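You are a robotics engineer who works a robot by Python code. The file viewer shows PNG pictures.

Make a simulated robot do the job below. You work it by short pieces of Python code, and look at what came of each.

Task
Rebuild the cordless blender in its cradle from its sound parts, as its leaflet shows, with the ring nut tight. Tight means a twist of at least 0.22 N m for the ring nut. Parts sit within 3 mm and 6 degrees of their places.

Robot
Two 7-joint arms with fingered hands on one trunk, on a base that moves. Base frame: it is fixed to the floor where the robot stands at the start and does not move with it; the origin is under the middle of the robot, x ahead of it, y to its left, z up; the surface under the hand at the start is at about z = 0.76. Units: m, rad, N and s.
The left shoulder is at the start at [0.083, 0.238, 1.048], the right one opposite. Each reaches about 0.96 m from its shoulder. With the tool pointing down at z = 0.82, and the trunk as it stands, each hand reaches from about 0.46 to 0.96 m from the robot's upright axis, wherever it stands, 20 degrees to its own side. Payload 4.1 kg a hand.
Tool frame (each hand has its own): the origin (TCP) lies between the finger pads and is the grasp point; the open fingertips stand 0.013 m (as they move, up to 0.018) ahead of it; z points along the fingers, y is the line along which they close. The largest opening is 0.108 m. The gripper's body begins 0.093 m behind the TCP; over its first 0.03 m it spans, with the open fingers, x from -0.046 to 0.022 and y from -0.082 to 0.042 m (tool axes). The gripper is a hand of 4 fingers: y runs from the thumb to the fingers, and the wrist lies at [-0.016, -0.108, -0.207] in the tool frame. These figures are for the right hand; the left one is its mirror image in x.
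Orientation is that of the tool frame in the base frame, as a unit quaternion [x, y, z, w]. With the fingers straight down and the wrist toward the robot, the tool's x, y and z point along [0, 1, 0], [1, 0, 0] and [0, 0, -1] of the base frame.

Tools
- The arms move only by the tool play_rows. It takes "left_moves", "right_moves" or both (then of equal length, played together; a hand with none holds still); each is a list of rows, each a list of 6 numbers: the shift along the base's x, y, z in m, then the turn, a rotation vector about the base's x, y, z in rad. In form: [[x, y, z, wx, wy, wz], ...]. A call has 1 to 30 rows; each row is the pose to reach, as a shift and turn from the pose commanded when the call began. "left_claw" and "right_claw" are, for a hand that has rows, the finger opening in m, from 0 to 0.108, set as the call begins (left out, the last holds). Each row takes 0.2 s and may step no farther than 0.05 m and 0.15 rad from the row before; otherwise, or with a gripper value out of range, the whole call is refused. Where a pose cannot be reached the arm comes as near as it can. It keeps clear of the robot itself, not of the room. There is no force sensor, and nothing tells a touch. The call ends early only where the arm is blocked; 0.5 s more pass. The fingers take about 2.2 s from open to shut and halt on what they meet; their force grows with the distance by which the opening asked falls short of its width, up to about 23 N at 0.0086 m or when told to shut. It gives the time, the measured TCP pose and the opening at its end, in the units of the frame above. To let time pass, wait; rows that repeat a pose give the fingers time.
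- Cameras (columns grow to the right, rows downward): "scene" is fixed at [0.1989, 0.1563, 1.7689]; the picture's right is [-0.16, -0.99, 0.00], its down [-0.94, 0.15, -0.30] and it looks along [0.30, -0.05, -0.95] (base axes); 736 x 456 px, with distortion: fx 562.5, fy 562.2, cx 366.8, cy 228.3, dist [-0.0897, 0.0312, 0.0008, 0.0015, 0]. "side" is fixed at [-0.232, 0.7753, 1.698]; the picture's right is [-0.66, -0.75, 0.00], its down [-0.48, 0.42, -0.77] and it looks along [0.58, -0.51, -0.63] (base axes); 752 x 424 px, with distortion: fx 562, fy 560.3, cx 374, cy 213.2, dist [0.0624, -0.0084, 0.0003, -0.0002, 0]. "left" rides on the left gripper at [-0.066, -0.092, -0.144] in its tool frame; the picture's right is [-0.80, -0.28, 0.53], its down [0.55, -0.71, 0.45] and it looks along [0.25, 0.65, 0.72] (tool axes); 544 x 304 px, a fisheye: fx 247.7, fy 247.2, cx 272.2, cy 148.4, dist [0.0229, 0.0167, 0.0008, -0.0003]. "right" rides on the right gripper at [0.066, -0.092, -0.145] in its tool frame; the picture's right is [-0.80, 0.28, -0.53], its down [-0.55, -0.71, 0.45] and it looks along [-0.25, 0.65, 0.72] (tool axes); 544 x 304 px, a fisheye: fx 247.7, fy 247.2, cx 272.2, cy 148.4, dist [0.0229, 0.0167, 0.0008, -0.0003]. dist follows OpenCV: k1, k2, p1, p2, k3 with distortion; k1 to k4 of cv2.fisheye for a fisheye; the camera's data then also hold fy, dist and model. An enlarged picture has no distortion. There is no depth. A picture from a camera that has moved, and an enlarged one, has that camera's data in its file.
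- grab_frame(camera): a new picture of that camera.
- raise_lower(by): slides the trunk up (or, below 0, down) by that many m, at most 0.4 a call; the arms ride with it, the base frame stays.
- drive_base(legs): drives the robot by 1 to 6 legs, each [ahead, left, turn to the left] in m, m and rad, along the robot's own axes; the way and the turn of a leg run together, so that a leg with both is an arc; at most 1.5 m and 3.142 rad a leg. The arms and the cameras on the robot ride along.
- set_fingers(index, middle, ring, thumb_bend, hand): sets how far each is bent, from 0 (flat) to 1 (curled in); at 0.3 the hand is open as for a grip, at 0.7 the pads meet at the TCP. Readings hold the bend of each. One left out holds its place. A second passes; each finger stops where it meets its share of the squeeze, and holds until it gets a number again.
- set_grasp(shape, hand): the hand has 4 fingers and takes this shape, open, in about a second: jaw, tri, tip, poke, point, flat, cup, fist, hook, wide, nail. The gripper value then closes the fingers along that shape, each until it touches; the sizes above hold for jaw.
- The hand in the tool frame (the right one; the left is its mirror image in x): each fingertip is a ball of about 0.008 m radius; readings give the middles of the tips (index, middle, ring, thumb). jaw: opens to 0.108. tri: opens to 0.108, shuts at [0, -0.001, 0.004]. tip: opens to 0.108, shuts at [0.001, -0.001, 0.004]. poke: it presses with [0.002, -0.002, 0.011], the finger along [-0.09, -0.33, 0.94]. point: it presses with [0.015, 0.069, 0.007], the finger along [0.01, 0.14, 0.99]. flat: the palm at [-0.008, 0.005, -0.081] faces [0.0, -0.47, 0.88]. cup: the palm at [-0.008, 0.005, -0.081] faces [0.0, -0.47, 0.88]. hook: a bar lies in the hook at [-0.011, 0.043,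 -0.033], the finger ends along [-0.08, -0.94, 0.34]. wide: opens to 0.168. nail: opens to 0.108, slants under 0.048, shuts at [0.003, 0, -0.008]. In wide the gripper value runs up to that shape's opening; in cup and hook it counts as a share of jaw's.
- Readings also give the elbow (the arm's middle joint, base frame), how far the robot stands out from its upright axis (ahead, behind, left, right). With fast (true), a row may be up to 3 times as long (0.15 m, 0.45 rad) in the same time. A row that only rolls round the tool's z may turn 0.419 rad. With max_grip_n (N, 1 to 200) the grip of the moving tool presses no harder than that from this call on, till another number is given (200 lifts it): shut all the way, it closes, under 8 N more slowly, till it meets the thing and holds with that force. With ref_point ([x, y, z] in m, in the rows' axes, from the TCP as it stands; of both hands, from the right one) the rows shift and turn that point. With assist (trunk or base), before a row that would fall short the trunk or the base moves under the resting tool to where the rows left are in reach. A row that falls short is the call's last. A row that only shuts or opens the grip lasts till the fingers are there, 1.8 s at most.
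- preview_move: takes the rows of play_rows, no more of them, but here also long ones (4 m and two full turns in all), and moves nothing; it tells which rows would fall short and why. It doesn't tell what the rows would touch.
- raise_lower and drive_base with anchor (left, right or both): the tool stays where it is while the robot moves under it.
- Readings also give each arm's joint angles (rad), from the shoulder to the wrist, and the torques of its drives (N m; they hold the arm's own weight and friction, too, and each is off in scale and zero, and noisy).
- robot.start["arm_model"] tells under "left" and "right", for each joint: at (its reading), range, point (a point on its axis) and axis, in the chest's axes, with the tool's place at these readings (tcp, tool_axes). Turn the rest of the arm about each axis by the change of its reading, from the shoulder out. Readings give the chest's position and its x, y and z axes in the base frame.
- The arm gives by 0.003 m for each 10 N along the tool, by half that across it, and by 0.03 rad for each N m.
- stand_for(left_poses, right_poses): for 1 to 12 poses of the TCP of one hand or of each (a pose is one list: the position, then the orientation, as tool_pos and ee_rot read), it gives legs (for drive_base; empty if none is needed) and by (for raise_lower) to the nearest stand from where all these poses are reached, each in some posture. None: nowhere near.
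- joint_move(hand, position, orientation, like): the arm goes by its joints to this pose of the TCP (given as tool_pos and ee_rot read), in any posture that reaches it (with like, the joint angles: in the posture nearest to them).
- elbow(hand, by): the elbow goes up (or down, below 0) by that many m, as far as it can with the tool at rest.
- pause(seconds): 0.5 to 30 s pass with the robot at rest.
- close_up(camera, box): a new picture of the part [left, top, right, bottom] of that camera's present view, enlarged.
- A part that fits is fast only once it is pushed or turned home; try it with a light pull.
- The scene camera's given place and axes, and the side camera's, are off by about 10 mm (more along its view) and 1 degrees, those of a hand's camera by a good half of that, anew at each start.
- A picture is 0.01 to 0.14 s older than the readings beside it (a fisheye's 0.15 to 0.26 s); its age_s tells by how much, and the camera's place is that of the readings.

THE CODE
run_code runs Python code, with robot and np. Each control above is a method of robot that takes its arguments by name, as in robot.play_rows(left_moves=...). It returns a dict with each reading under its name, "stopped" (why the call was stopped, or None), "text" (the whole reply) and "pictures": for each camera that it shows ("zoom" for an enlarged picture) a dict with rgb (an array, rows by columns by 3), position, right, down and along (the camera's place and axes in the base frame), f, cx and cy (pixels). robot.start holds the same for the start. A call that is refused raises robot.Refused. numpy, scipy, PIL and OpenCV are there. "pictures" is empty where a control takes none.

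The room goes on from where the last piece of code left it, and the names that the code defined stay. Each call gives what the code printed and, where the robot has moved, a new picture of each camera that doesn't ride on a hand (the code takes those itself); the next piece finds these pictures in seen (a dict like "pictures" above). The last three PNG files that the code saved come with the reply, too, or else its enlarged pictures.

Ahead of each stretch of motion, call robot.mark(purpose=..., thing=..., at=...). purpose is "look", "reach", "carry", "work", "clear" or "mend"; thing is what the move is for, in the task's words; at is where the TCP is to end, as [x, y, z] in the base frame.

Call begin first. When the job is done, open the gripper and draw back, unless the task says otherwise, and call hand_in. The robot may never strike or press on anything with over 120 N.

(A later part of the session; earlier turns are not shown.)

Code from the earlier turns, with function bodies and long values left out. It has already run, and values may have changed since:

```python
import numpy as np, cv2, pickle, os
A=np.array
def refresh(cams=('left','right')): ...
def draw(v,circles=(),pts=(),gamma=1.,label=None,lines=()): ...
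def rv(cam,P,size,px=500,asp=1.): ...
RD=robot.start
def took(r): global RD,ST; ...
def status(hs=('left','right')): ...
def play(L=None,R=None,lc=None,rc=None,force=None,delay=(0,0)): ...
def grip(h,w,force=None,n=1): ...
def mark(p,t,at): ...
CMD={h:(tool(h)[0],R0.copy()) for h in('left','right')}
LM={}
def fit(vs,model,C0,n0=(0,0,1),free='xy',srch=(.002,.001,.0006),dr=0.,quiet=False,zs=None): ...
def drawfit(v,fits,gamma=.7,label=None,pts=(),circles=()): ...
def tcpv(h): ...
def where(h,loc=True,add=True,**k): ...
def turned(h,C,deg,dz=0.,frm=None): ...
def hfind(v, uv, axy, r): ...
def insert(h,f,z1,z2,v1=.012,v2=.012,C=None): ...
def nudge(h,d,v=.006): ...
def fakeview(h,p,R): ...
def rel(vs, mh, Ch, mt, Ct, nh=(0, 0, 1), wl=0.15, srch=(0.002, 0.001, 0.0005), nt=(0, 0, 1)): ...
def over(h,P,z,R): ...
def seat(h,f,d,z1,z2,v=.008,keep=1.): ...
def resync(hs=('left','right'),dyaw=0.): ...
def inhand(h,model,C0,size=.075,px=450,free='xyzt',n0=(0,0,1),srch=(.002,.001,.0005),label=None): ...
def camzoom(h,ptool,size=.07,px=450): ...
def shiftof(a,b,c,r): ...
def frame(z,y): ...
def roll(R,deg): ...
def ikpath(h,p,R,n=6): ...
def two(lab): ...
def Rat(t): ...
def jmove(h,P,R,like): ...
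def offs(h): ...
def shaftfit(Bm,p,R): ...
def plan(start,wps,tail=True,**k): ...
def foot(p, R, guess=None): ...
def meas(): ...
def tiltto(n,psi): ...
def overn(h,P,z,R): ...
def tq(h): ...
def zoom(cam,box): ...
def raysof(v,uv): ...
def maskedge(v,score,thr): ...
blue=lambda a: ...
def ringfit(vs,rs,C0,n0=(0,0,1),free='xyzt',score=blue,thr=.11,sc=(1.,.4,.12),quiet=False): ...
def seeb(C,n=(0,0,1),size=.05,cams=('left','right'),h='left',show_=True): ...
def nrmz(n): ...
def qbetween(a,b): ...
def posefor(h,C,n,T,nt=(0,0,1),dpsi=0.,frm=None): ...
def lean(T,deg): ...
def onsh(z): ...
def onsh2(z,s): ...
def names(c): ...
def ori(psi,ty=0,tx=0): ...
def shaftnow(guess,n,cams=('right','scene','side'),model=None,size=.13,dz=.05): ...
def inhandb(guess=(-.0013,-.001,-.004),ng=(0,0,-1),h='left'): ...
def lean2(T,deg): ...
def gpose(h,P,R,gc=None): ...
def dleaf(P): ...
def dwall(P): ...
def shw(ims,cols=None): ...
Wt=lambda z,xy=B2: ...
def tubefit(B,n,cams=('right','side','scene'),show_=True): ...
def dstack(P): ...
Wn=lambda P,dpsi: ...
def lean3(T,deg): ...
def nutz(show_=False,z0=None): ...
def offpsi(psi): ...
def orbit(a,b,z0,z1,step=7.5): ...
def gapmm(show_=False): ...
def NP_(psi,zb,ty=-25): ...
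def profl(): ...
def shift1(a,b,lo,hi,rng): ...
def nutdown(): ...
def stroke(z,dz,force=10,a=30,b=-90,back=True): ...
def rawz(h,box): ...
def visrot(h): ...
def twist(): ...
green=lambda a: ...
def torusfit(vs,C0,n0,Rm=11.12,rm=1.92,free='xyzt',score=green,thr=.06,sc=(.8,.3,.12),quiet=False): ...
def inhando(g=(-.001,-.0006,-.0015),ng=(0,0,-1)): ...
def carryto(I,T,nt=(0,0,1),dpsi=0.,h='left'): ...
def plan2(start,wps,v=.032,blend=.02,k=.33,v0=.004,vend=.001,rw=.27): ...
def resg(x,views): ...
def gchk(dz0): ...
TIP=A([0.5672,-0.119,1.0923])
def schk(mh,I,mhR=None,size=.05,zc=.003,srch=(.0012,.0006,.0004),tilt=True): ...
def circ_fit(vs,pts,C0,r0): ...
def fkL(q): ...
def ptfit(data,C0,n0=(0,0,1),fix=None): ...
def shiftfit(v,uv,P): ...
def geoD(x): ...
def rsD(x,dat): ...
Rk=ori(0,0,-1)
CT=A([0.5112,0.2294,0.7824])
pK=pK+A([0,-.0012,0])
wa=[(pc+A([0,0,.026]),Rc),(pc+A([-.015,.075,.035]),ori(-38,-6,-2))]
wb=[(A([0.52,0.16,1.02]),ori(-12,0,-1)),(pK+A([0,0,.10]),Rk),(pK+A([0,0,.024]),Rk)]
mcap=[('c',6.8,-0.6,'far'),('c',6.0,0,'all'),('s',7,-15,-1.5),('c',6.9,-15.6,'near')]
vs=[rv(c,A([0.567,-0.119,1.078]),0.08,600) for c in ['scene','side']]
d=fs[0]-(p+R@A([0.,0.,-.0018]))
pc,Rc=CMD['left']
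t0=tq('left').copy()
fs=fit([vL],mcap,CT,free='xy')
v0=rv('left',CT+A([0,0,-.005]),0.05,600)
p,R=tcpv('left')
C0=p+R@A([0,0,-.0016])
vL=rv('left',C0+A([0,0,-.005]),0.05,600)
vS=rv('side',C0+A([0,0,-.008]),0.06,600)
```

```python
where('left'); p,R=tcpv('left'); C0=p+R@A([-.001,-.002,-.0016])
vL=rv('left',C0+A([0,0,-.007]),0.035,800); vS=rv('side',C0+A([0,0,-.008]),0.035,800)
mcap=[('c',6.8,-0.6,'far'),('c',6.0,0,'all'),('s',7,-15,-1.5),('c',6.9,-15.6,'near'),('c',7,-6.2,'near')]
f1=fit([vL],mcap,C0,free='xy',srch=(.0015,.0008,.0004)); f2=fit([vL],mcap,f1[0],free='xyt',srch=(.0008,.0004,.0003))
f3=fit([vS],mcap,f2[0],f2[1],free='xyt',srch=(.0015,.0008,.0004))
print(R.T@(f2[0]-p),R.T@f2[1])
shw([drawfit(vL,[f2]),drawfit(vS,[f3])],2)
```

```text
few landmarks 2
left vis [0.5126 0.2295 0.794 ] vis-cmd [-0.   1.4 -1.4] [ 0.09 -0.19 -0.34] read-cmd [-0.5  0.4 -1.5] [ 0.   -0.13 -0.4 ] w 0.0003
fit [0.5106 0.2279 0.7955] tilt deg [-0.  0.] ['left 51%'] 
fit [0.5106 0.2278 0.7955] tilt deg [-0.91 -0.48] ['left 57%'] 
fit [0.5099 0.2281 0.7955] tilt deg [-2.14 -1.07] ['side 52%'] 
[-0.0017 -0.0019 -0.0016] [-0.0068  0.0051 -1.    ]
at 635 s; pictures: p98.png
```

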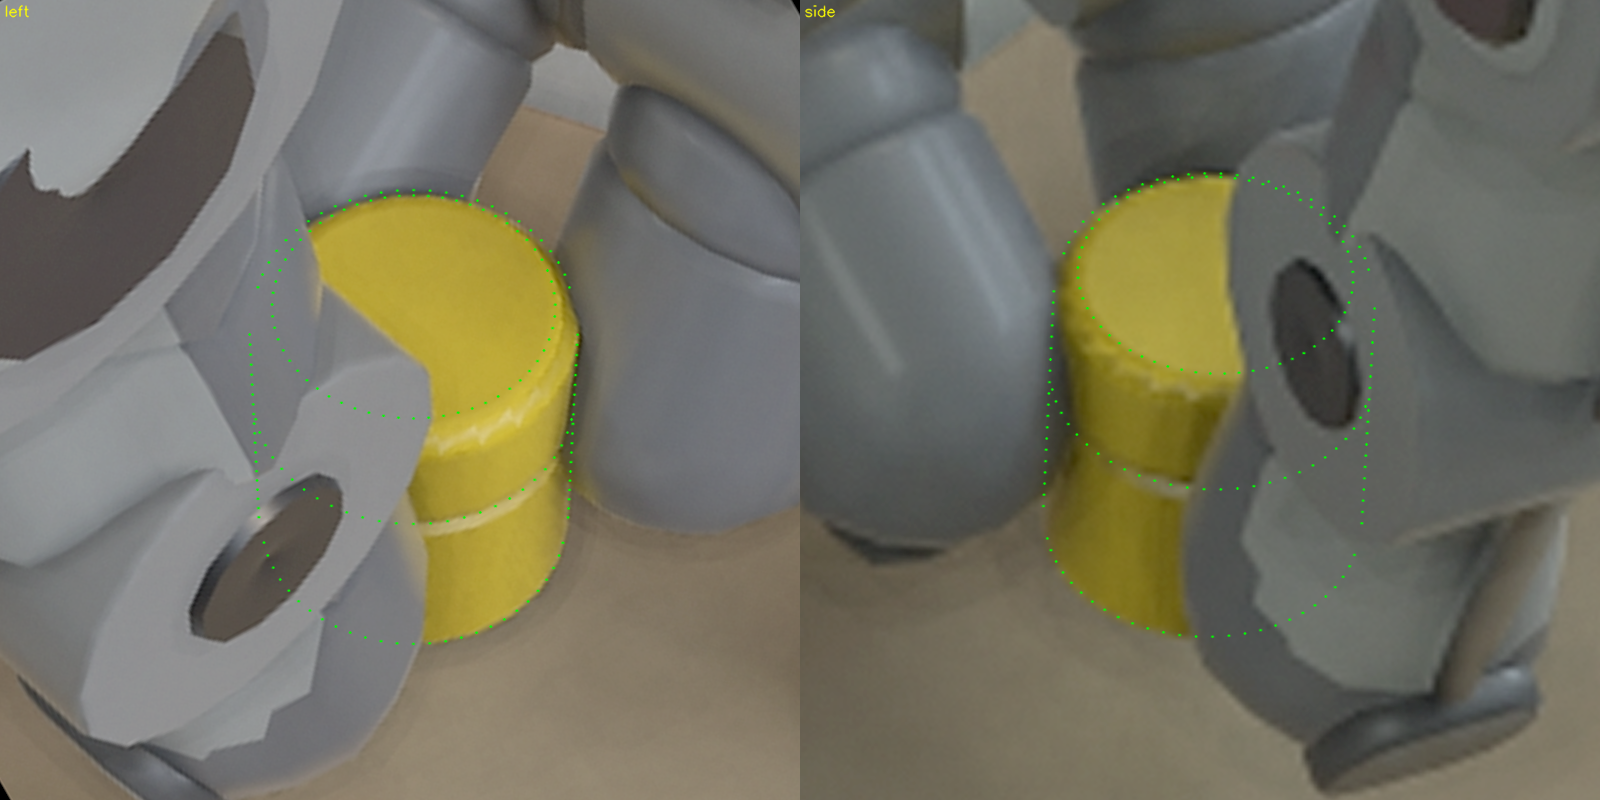

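```python
IC=(A([-.0017,-.0019,-.0016]),nrmz([-.011,-.002,-1]))
pT,RT=carryto(IC,A([0.5669,-0.1186,1.0923+.0162+.004]),dpsi=-35)
pc,Rc=CMD['left']
wps=[(pc+A([0,0,0.06]),Rc),(A([0.53,0.11,1.07]),ori(-22,0,-.5)),(pT+A([-0.008,0.065,0.018]),RT),(pT+A([0,0,0.014]),RT),(pT,RT)]
rows=plan2(CMD['left'],wps,v=.035,blend=.025); print(len(rows))
mark('carry','cap',pT)
play(L=rows)
refresh(); status()
p,R=tcpv('left'); Cn=p+R@IC[0]; print('pred',Cn,RD['left_width'],RD['left_fingertips'])
vs=[rv(c,TIP+A([0,0,0.004]),0.05,900) for c in ['left','right','side','scene']]
shw([draw(v,gamma=.8) for v in vs[:2]],2); shw([draw(v,gamma=.8) for v in vs[2:]],2)
```

```text
25
left pos [ 0.5678 -0.1208  1.1106] err mm [-2.  -1.5 -1.3] rot err deg [-0.17 -0.26 -0.49] w 0.0015 q [ 1.36  0.39 -0.89  1.97  0.95 -1.65  1.02]
right pos [ 0.5608 -0.2531  1.0498] err mm [-1.2  1.9 -0.2] rot err deg [-0.02  0.67  0.21] w 0.0753 q [ 0.17  1.12 -0.19  1.84 -1.13  0.6  -2.68]
pred [ 0.5659 -0.1201  1.1125] 0.0015 [[-0.01, 0.0079, 0.0043], [0.0096, 0.007, 0.0039], [0.0275, -0.0054, -0.0674], [-0.0006, -0.0133, 0.0045]]
at 640 s; pictures: scene, side, p99.png, p100.png
```

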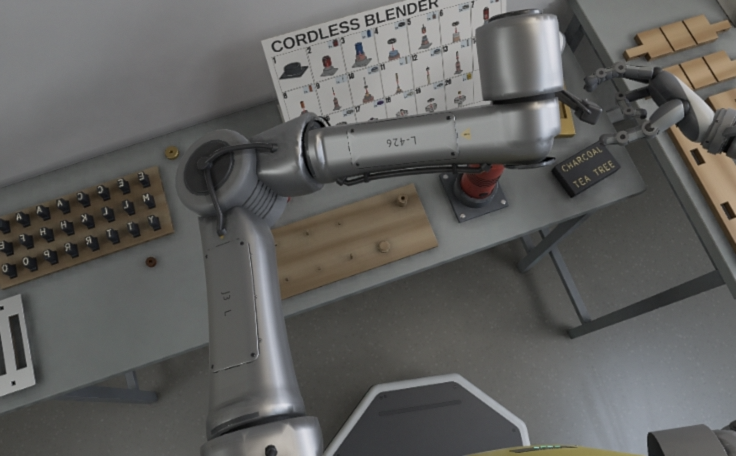

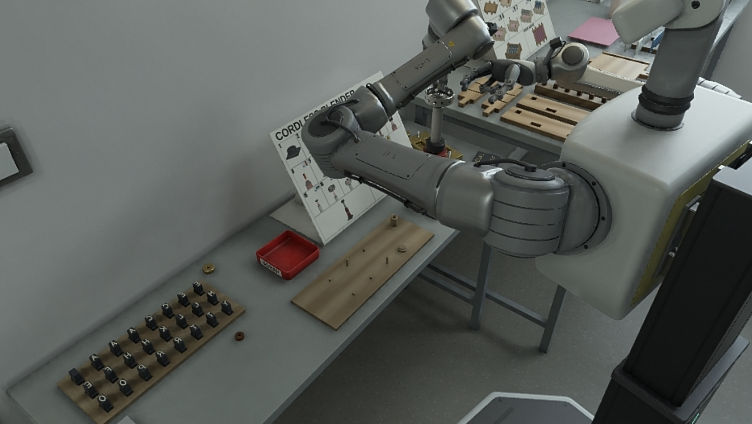

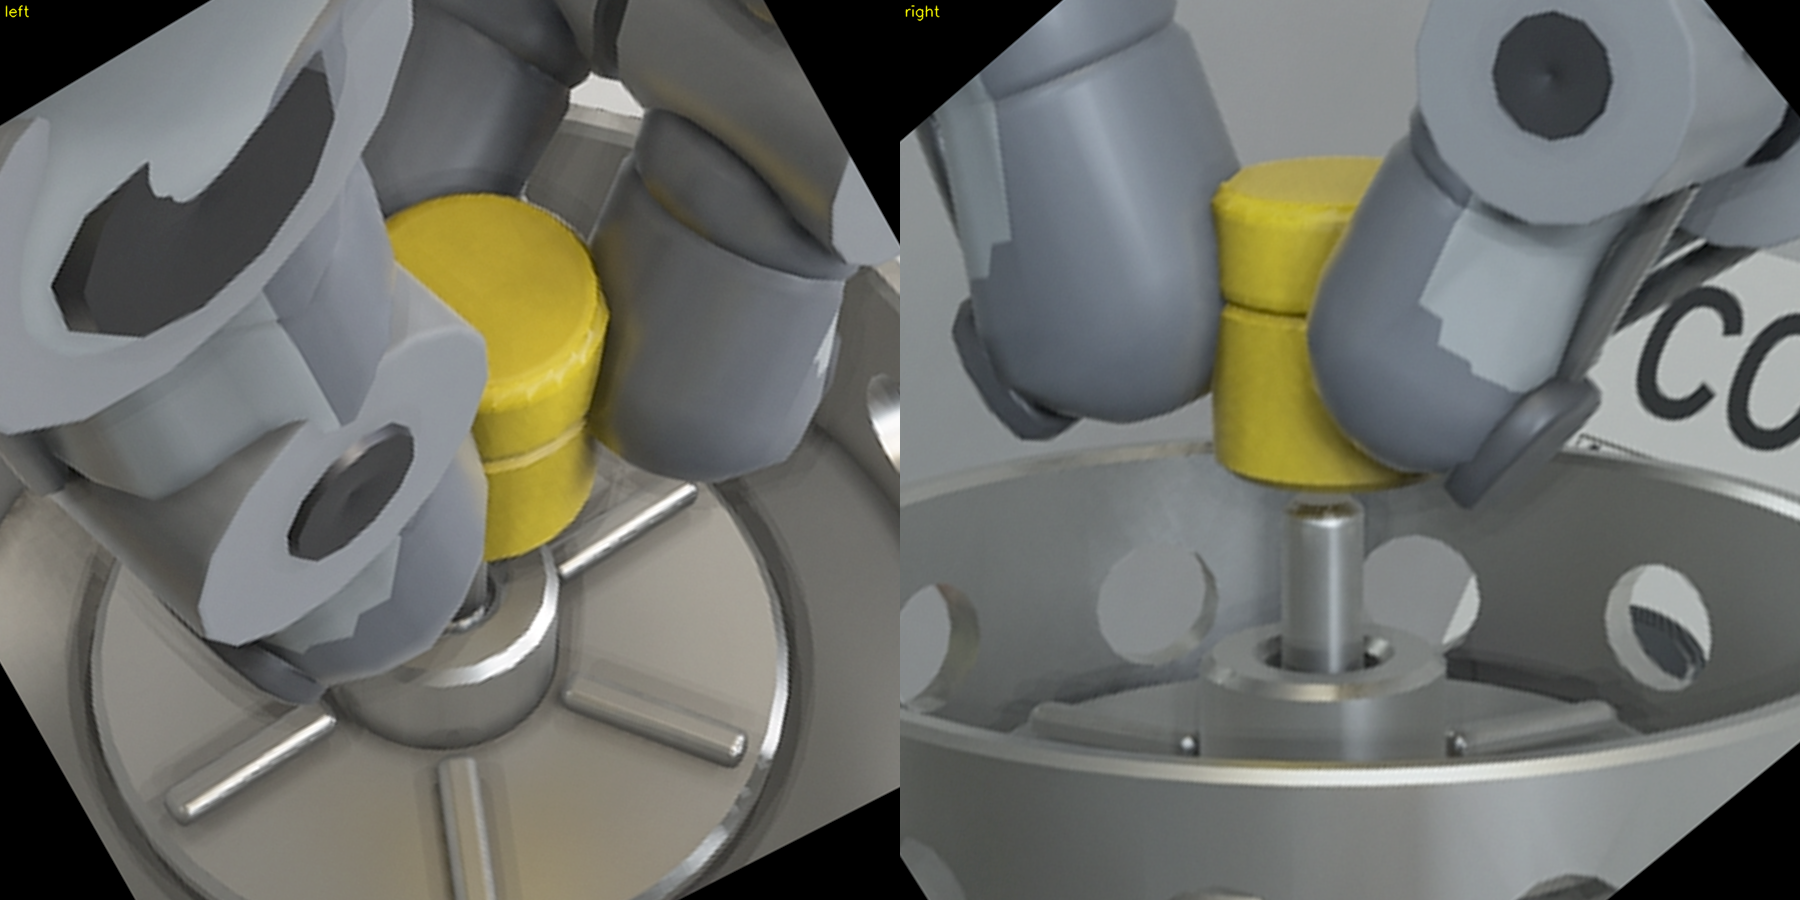

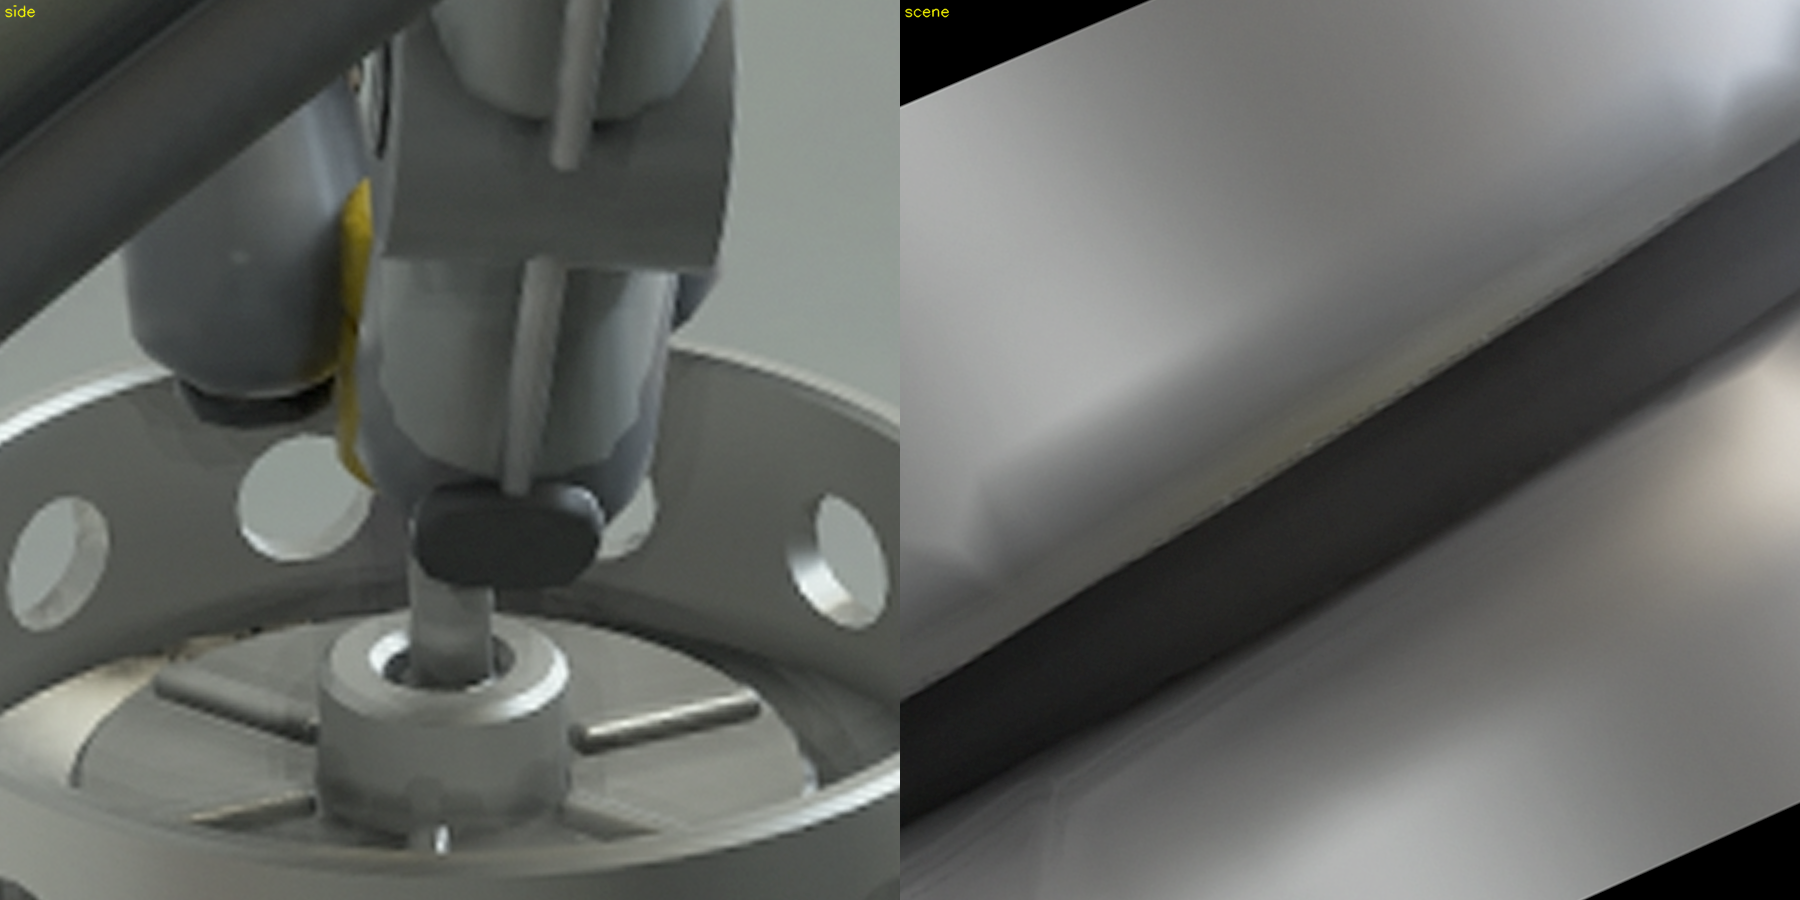

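```python
nudge('left',[-.0004,.00135,-.0008],v=.002)
def cchk(zc=.003):
    refresh(); print(RD['left_width'],np.round(tq('left'),2),'vis-cmd',np.round((tcpv('left')[0]-CMD['left'][0])*1e3,1))
    vs=[rv(c,TIP+A([0,0,zc]),0.035,900) for c in ['left','right','side']]
    shw([draw(v,gamma=.8) for v in vs[:2]],2); shw([draw(vs[2],gamma=.8)],1); return vs
vs=cchk()
```

```text
0.0007 [20.91  5.78  9.29  0.32 -1.25  0.51  0.05] vis-cmd [-1.1  0.1 -1.4]
at 642 s; pictures: scene, side, p101.png, p102.png
```

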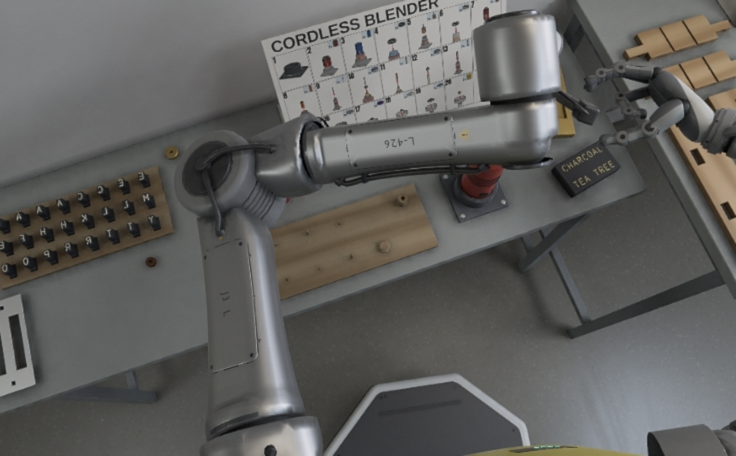

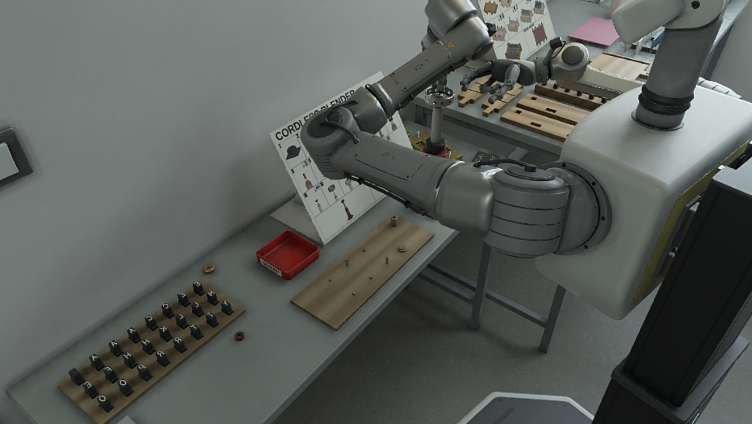

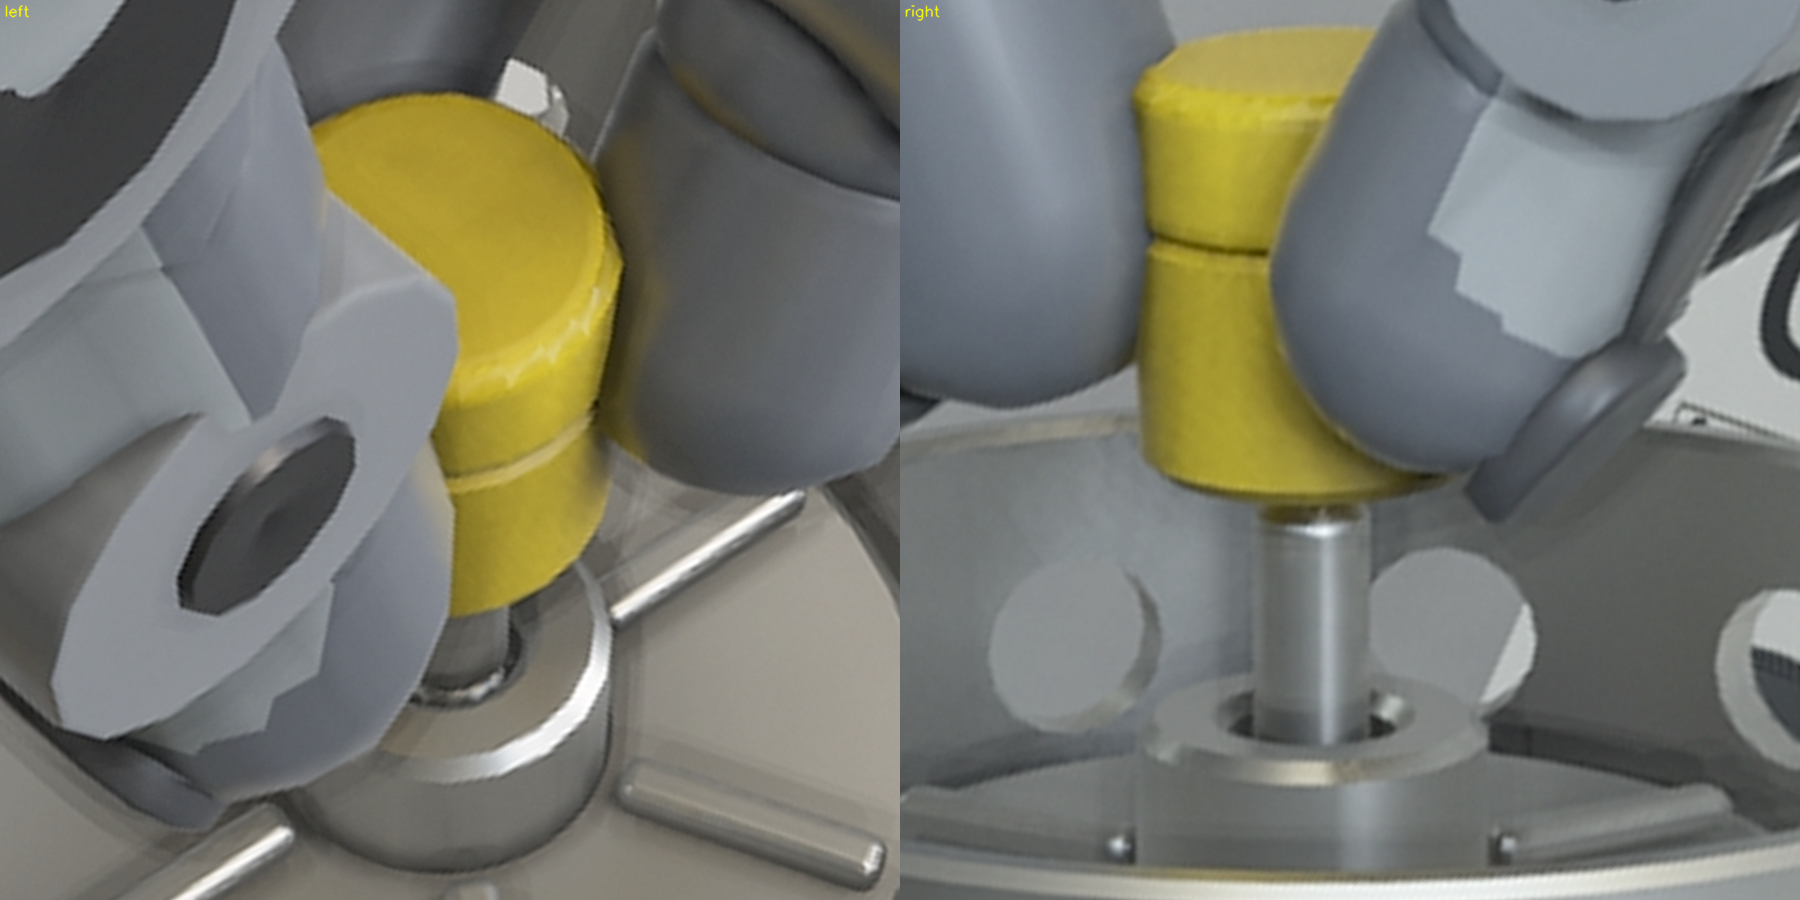

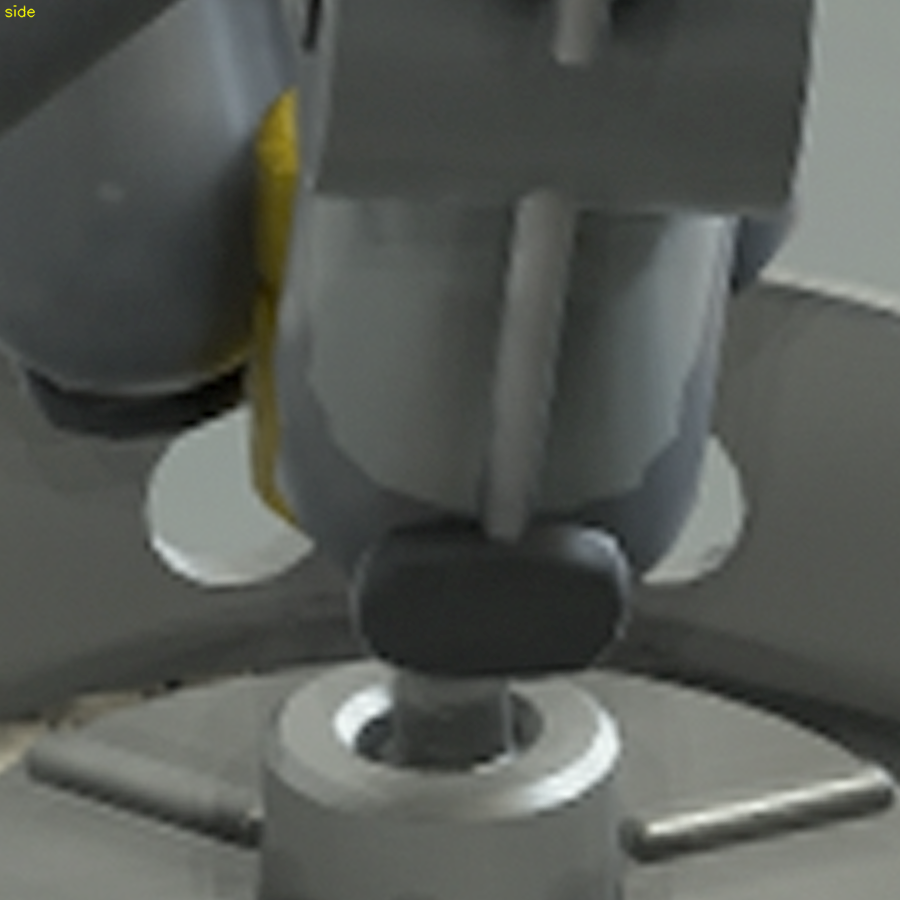

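```python
nudge('left',[-.0005,-.00055,-.0005],v=.002)
vs=cchk()
```

```text
0.0011 [20.53  6.06  9.23  0.42 -1.22  0.53  0.  ] vis-cmd [-0.2 -0.2 -1. ]
at 643 s; pictures: scene, side, p103.png, p104.png
```

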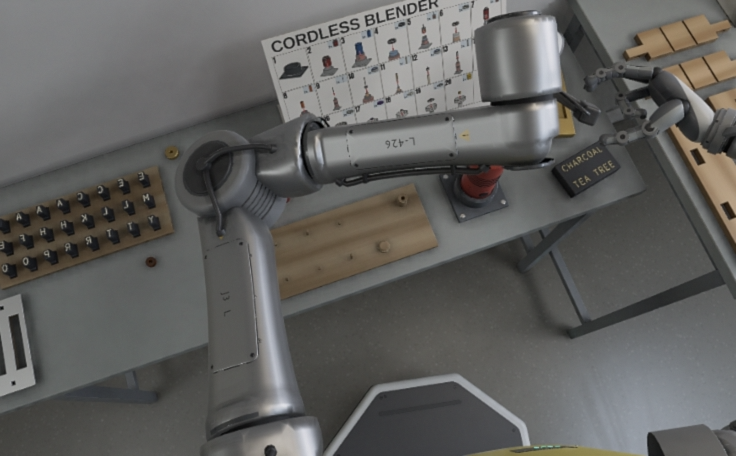

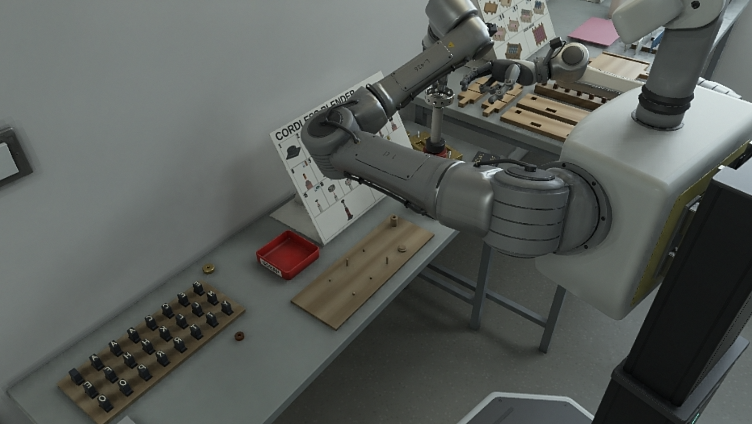

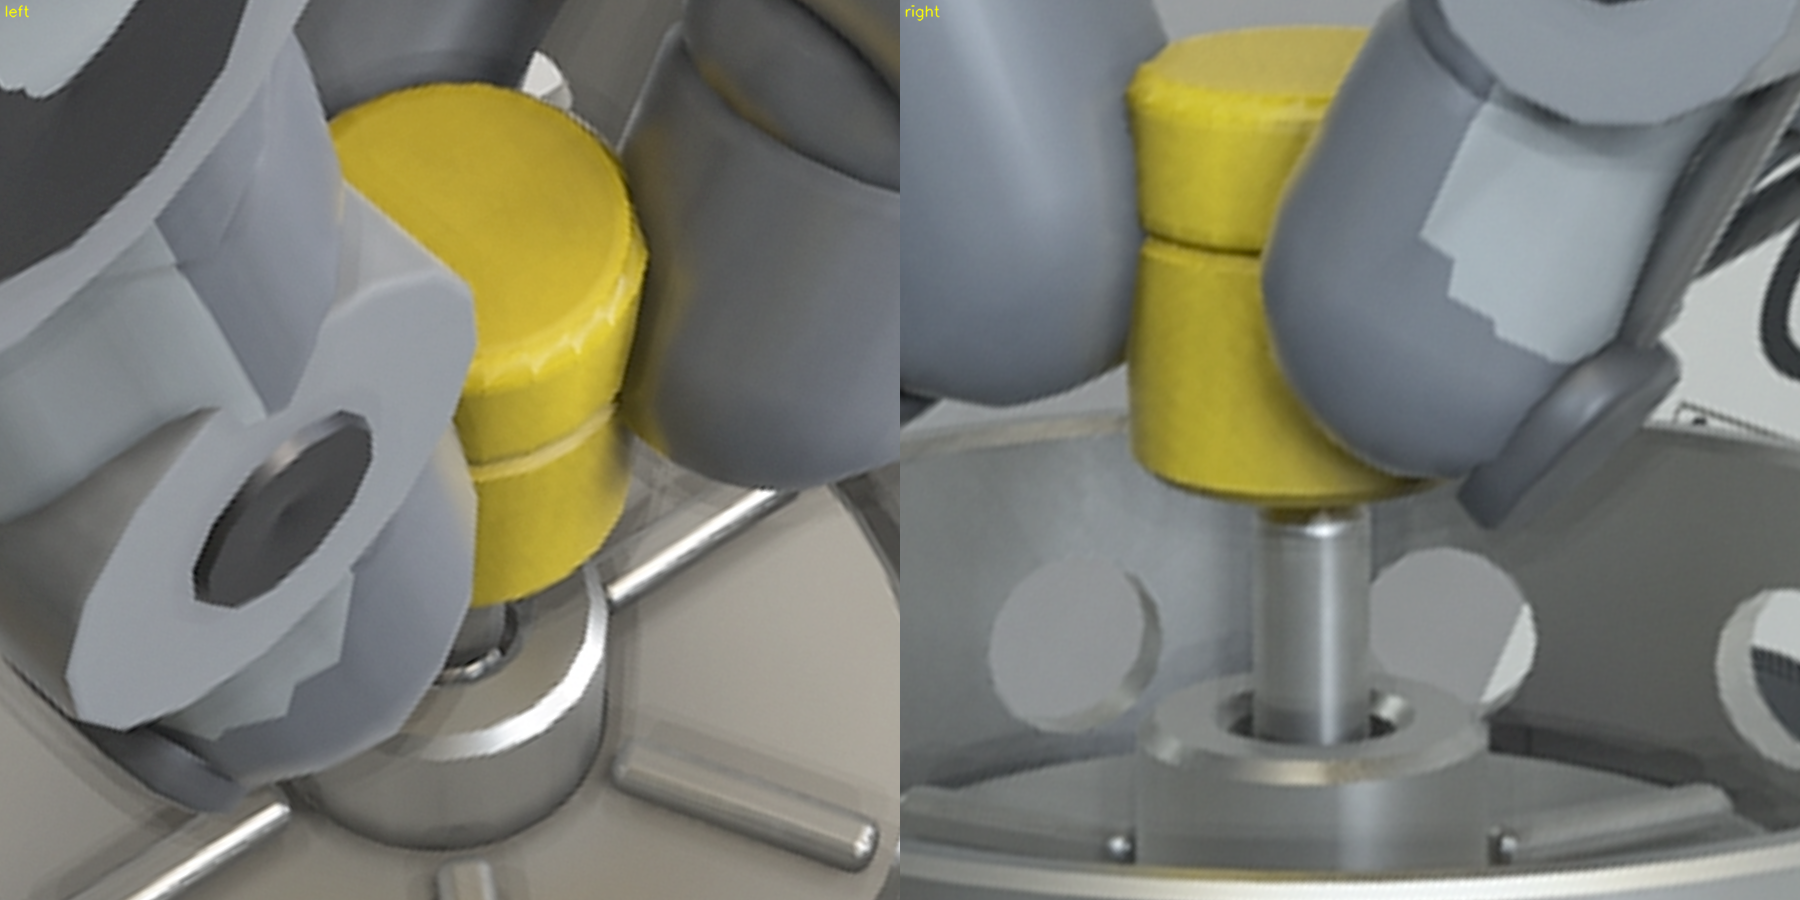

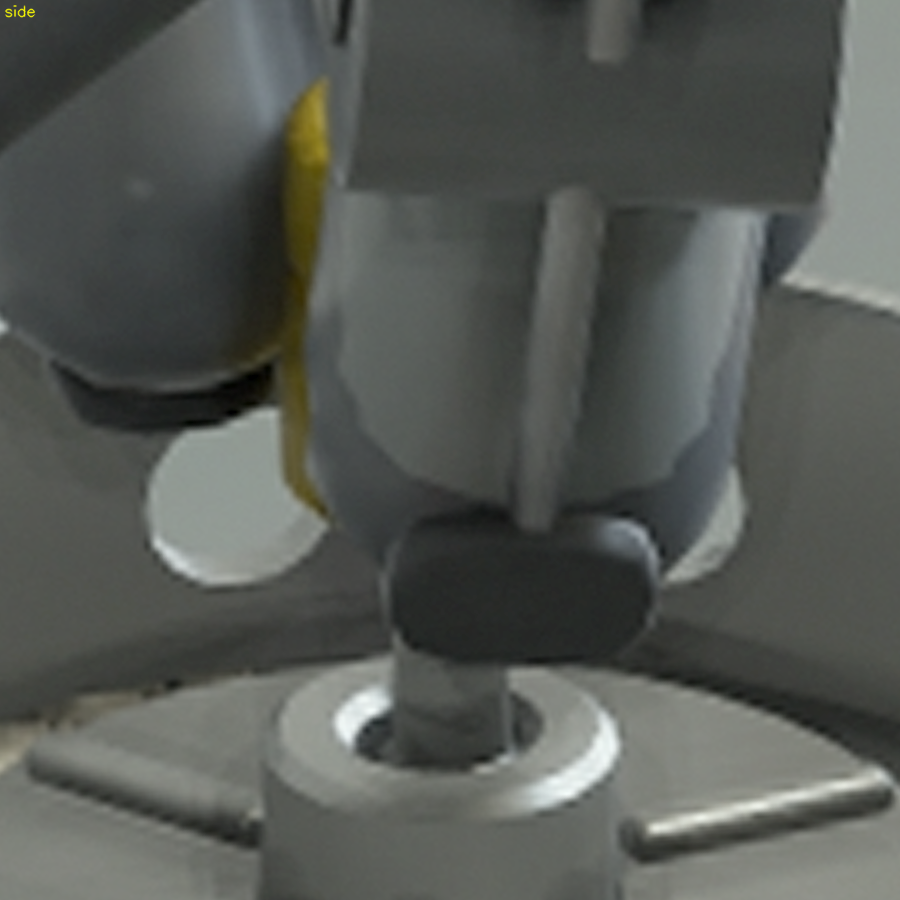

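```python
t0=tq('left').copy()
pc,Rc=CMD['left']
play(L=[(pc+A(x)*1e-3,Rc) for x in [(.05,.1,-.6),(.05,.1,-1.4),(.05,.1,-2.3),(.05,.1,-3.3),(.05,.1,-4.3),(.05,.1,-4.8)]])
print('dtq',np.round(tq('left')-t0,2))
vs=cchk()
```

```text
dtq [ 0.6  -0.2   0.26  0.03  0.02 -0.04 -0.12]
0.0012 [21.13  5.86  9.49  0.45 -1.2   0.49 -0.12] vis-cmd [-0.5 -0.1 -1.3]
at 644 s; pictures: scene, side, p105.png, p106.png
```

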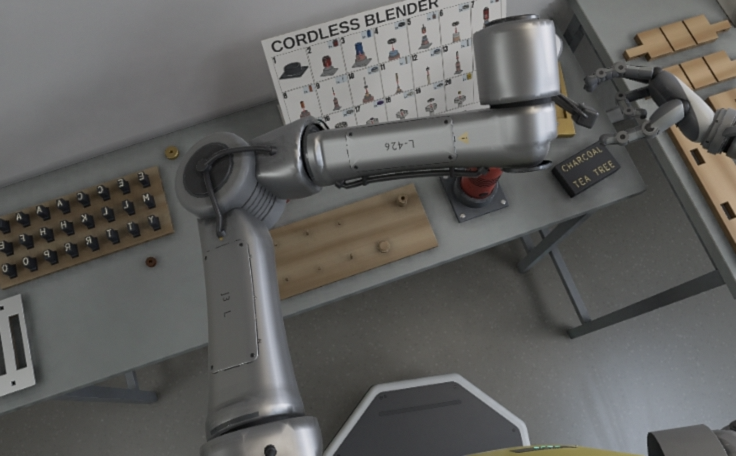

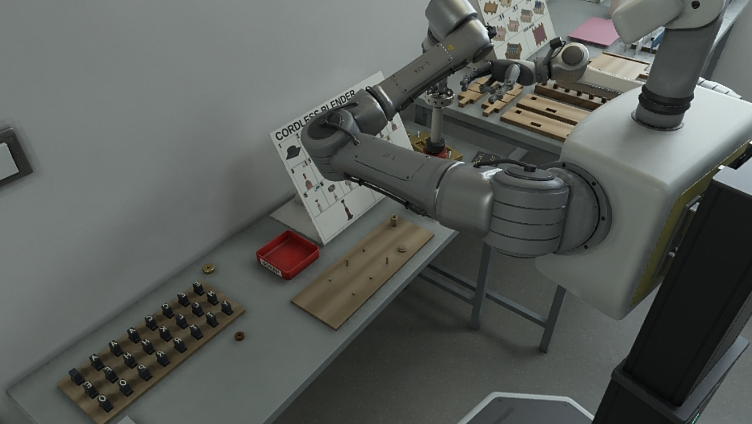

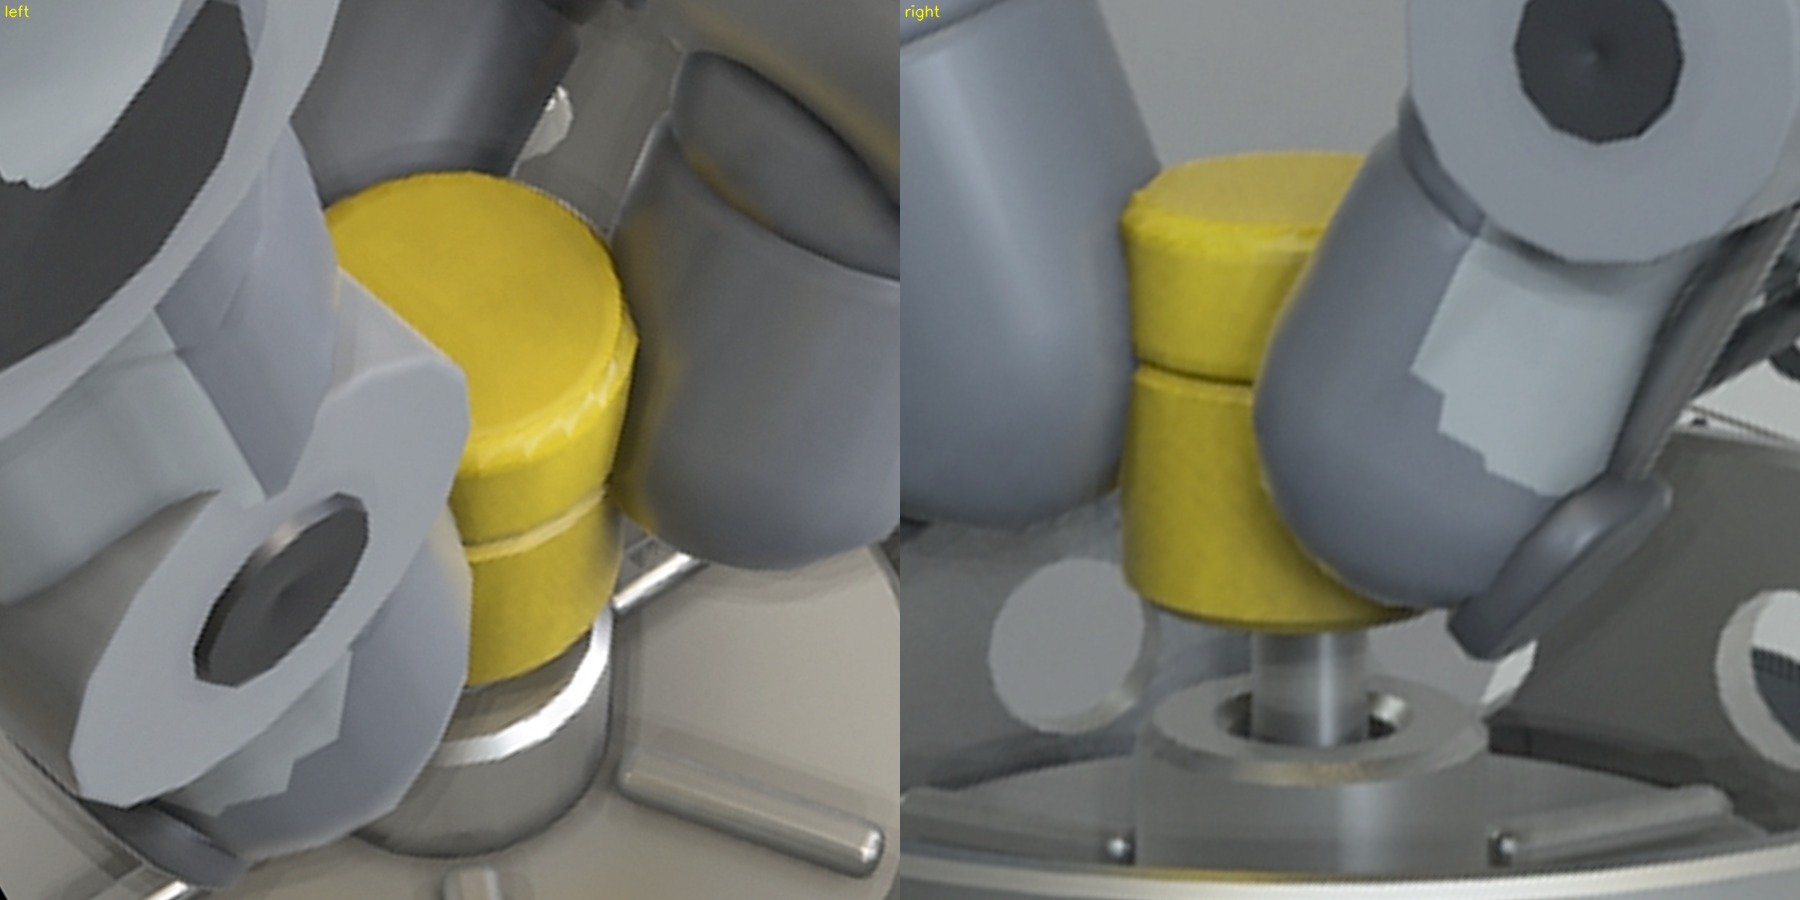

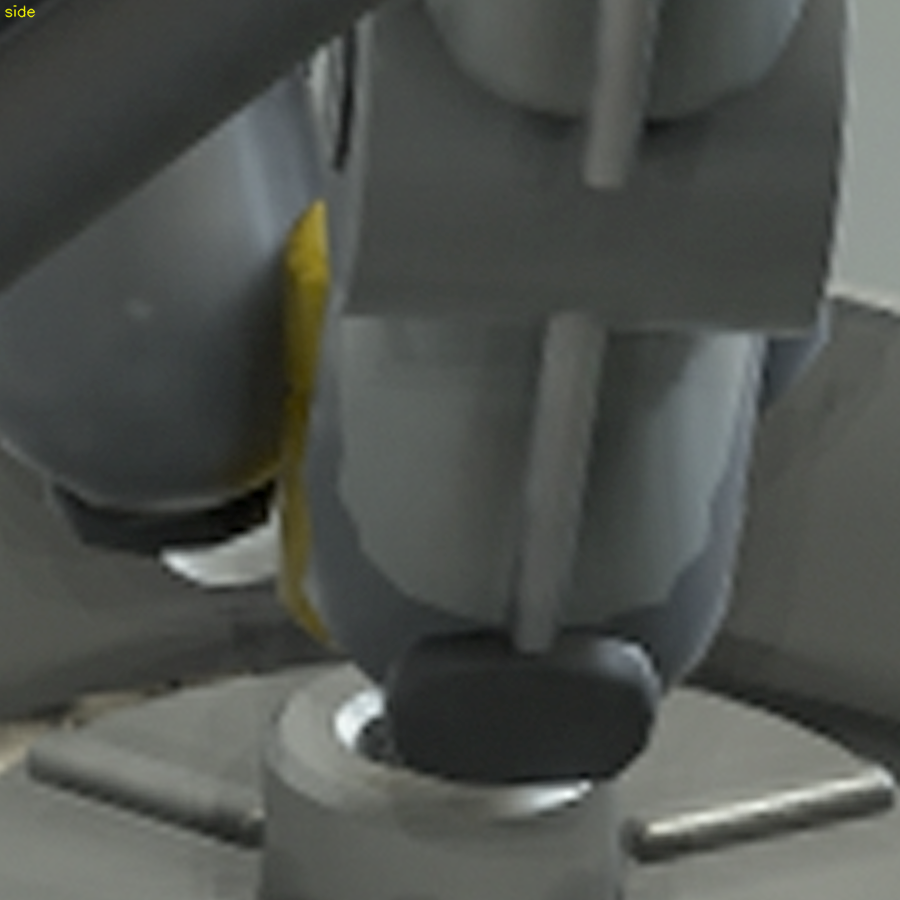

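```python
pc,Rc=CMD['left']
mark('work','cap',pc+A([0,0,-.0065]))
play(L=[(pc+A(x)*1e-3,Rc) for x in [(.1,0,-1),(.2,0,-2.3),(.2,0,-3.6),(.2,0,-4.8),(.2,0,-5.8),(.2,0,-6.5)]])
print('dtq',np.round(tq('left')-t0,2))
vs=cchk(0)
```

```text
dtq [-0.76 -1.42 -1.   -0.02  0.19 -0.12 -0.12]
0.0012 [19.77  4.64  8.23  0.4  -1.03  0.41 -0.12] vis-cmd [-0.3  1.3  0.6]
at 646 s; pictures: scene, side, p107.png, p108.png
```

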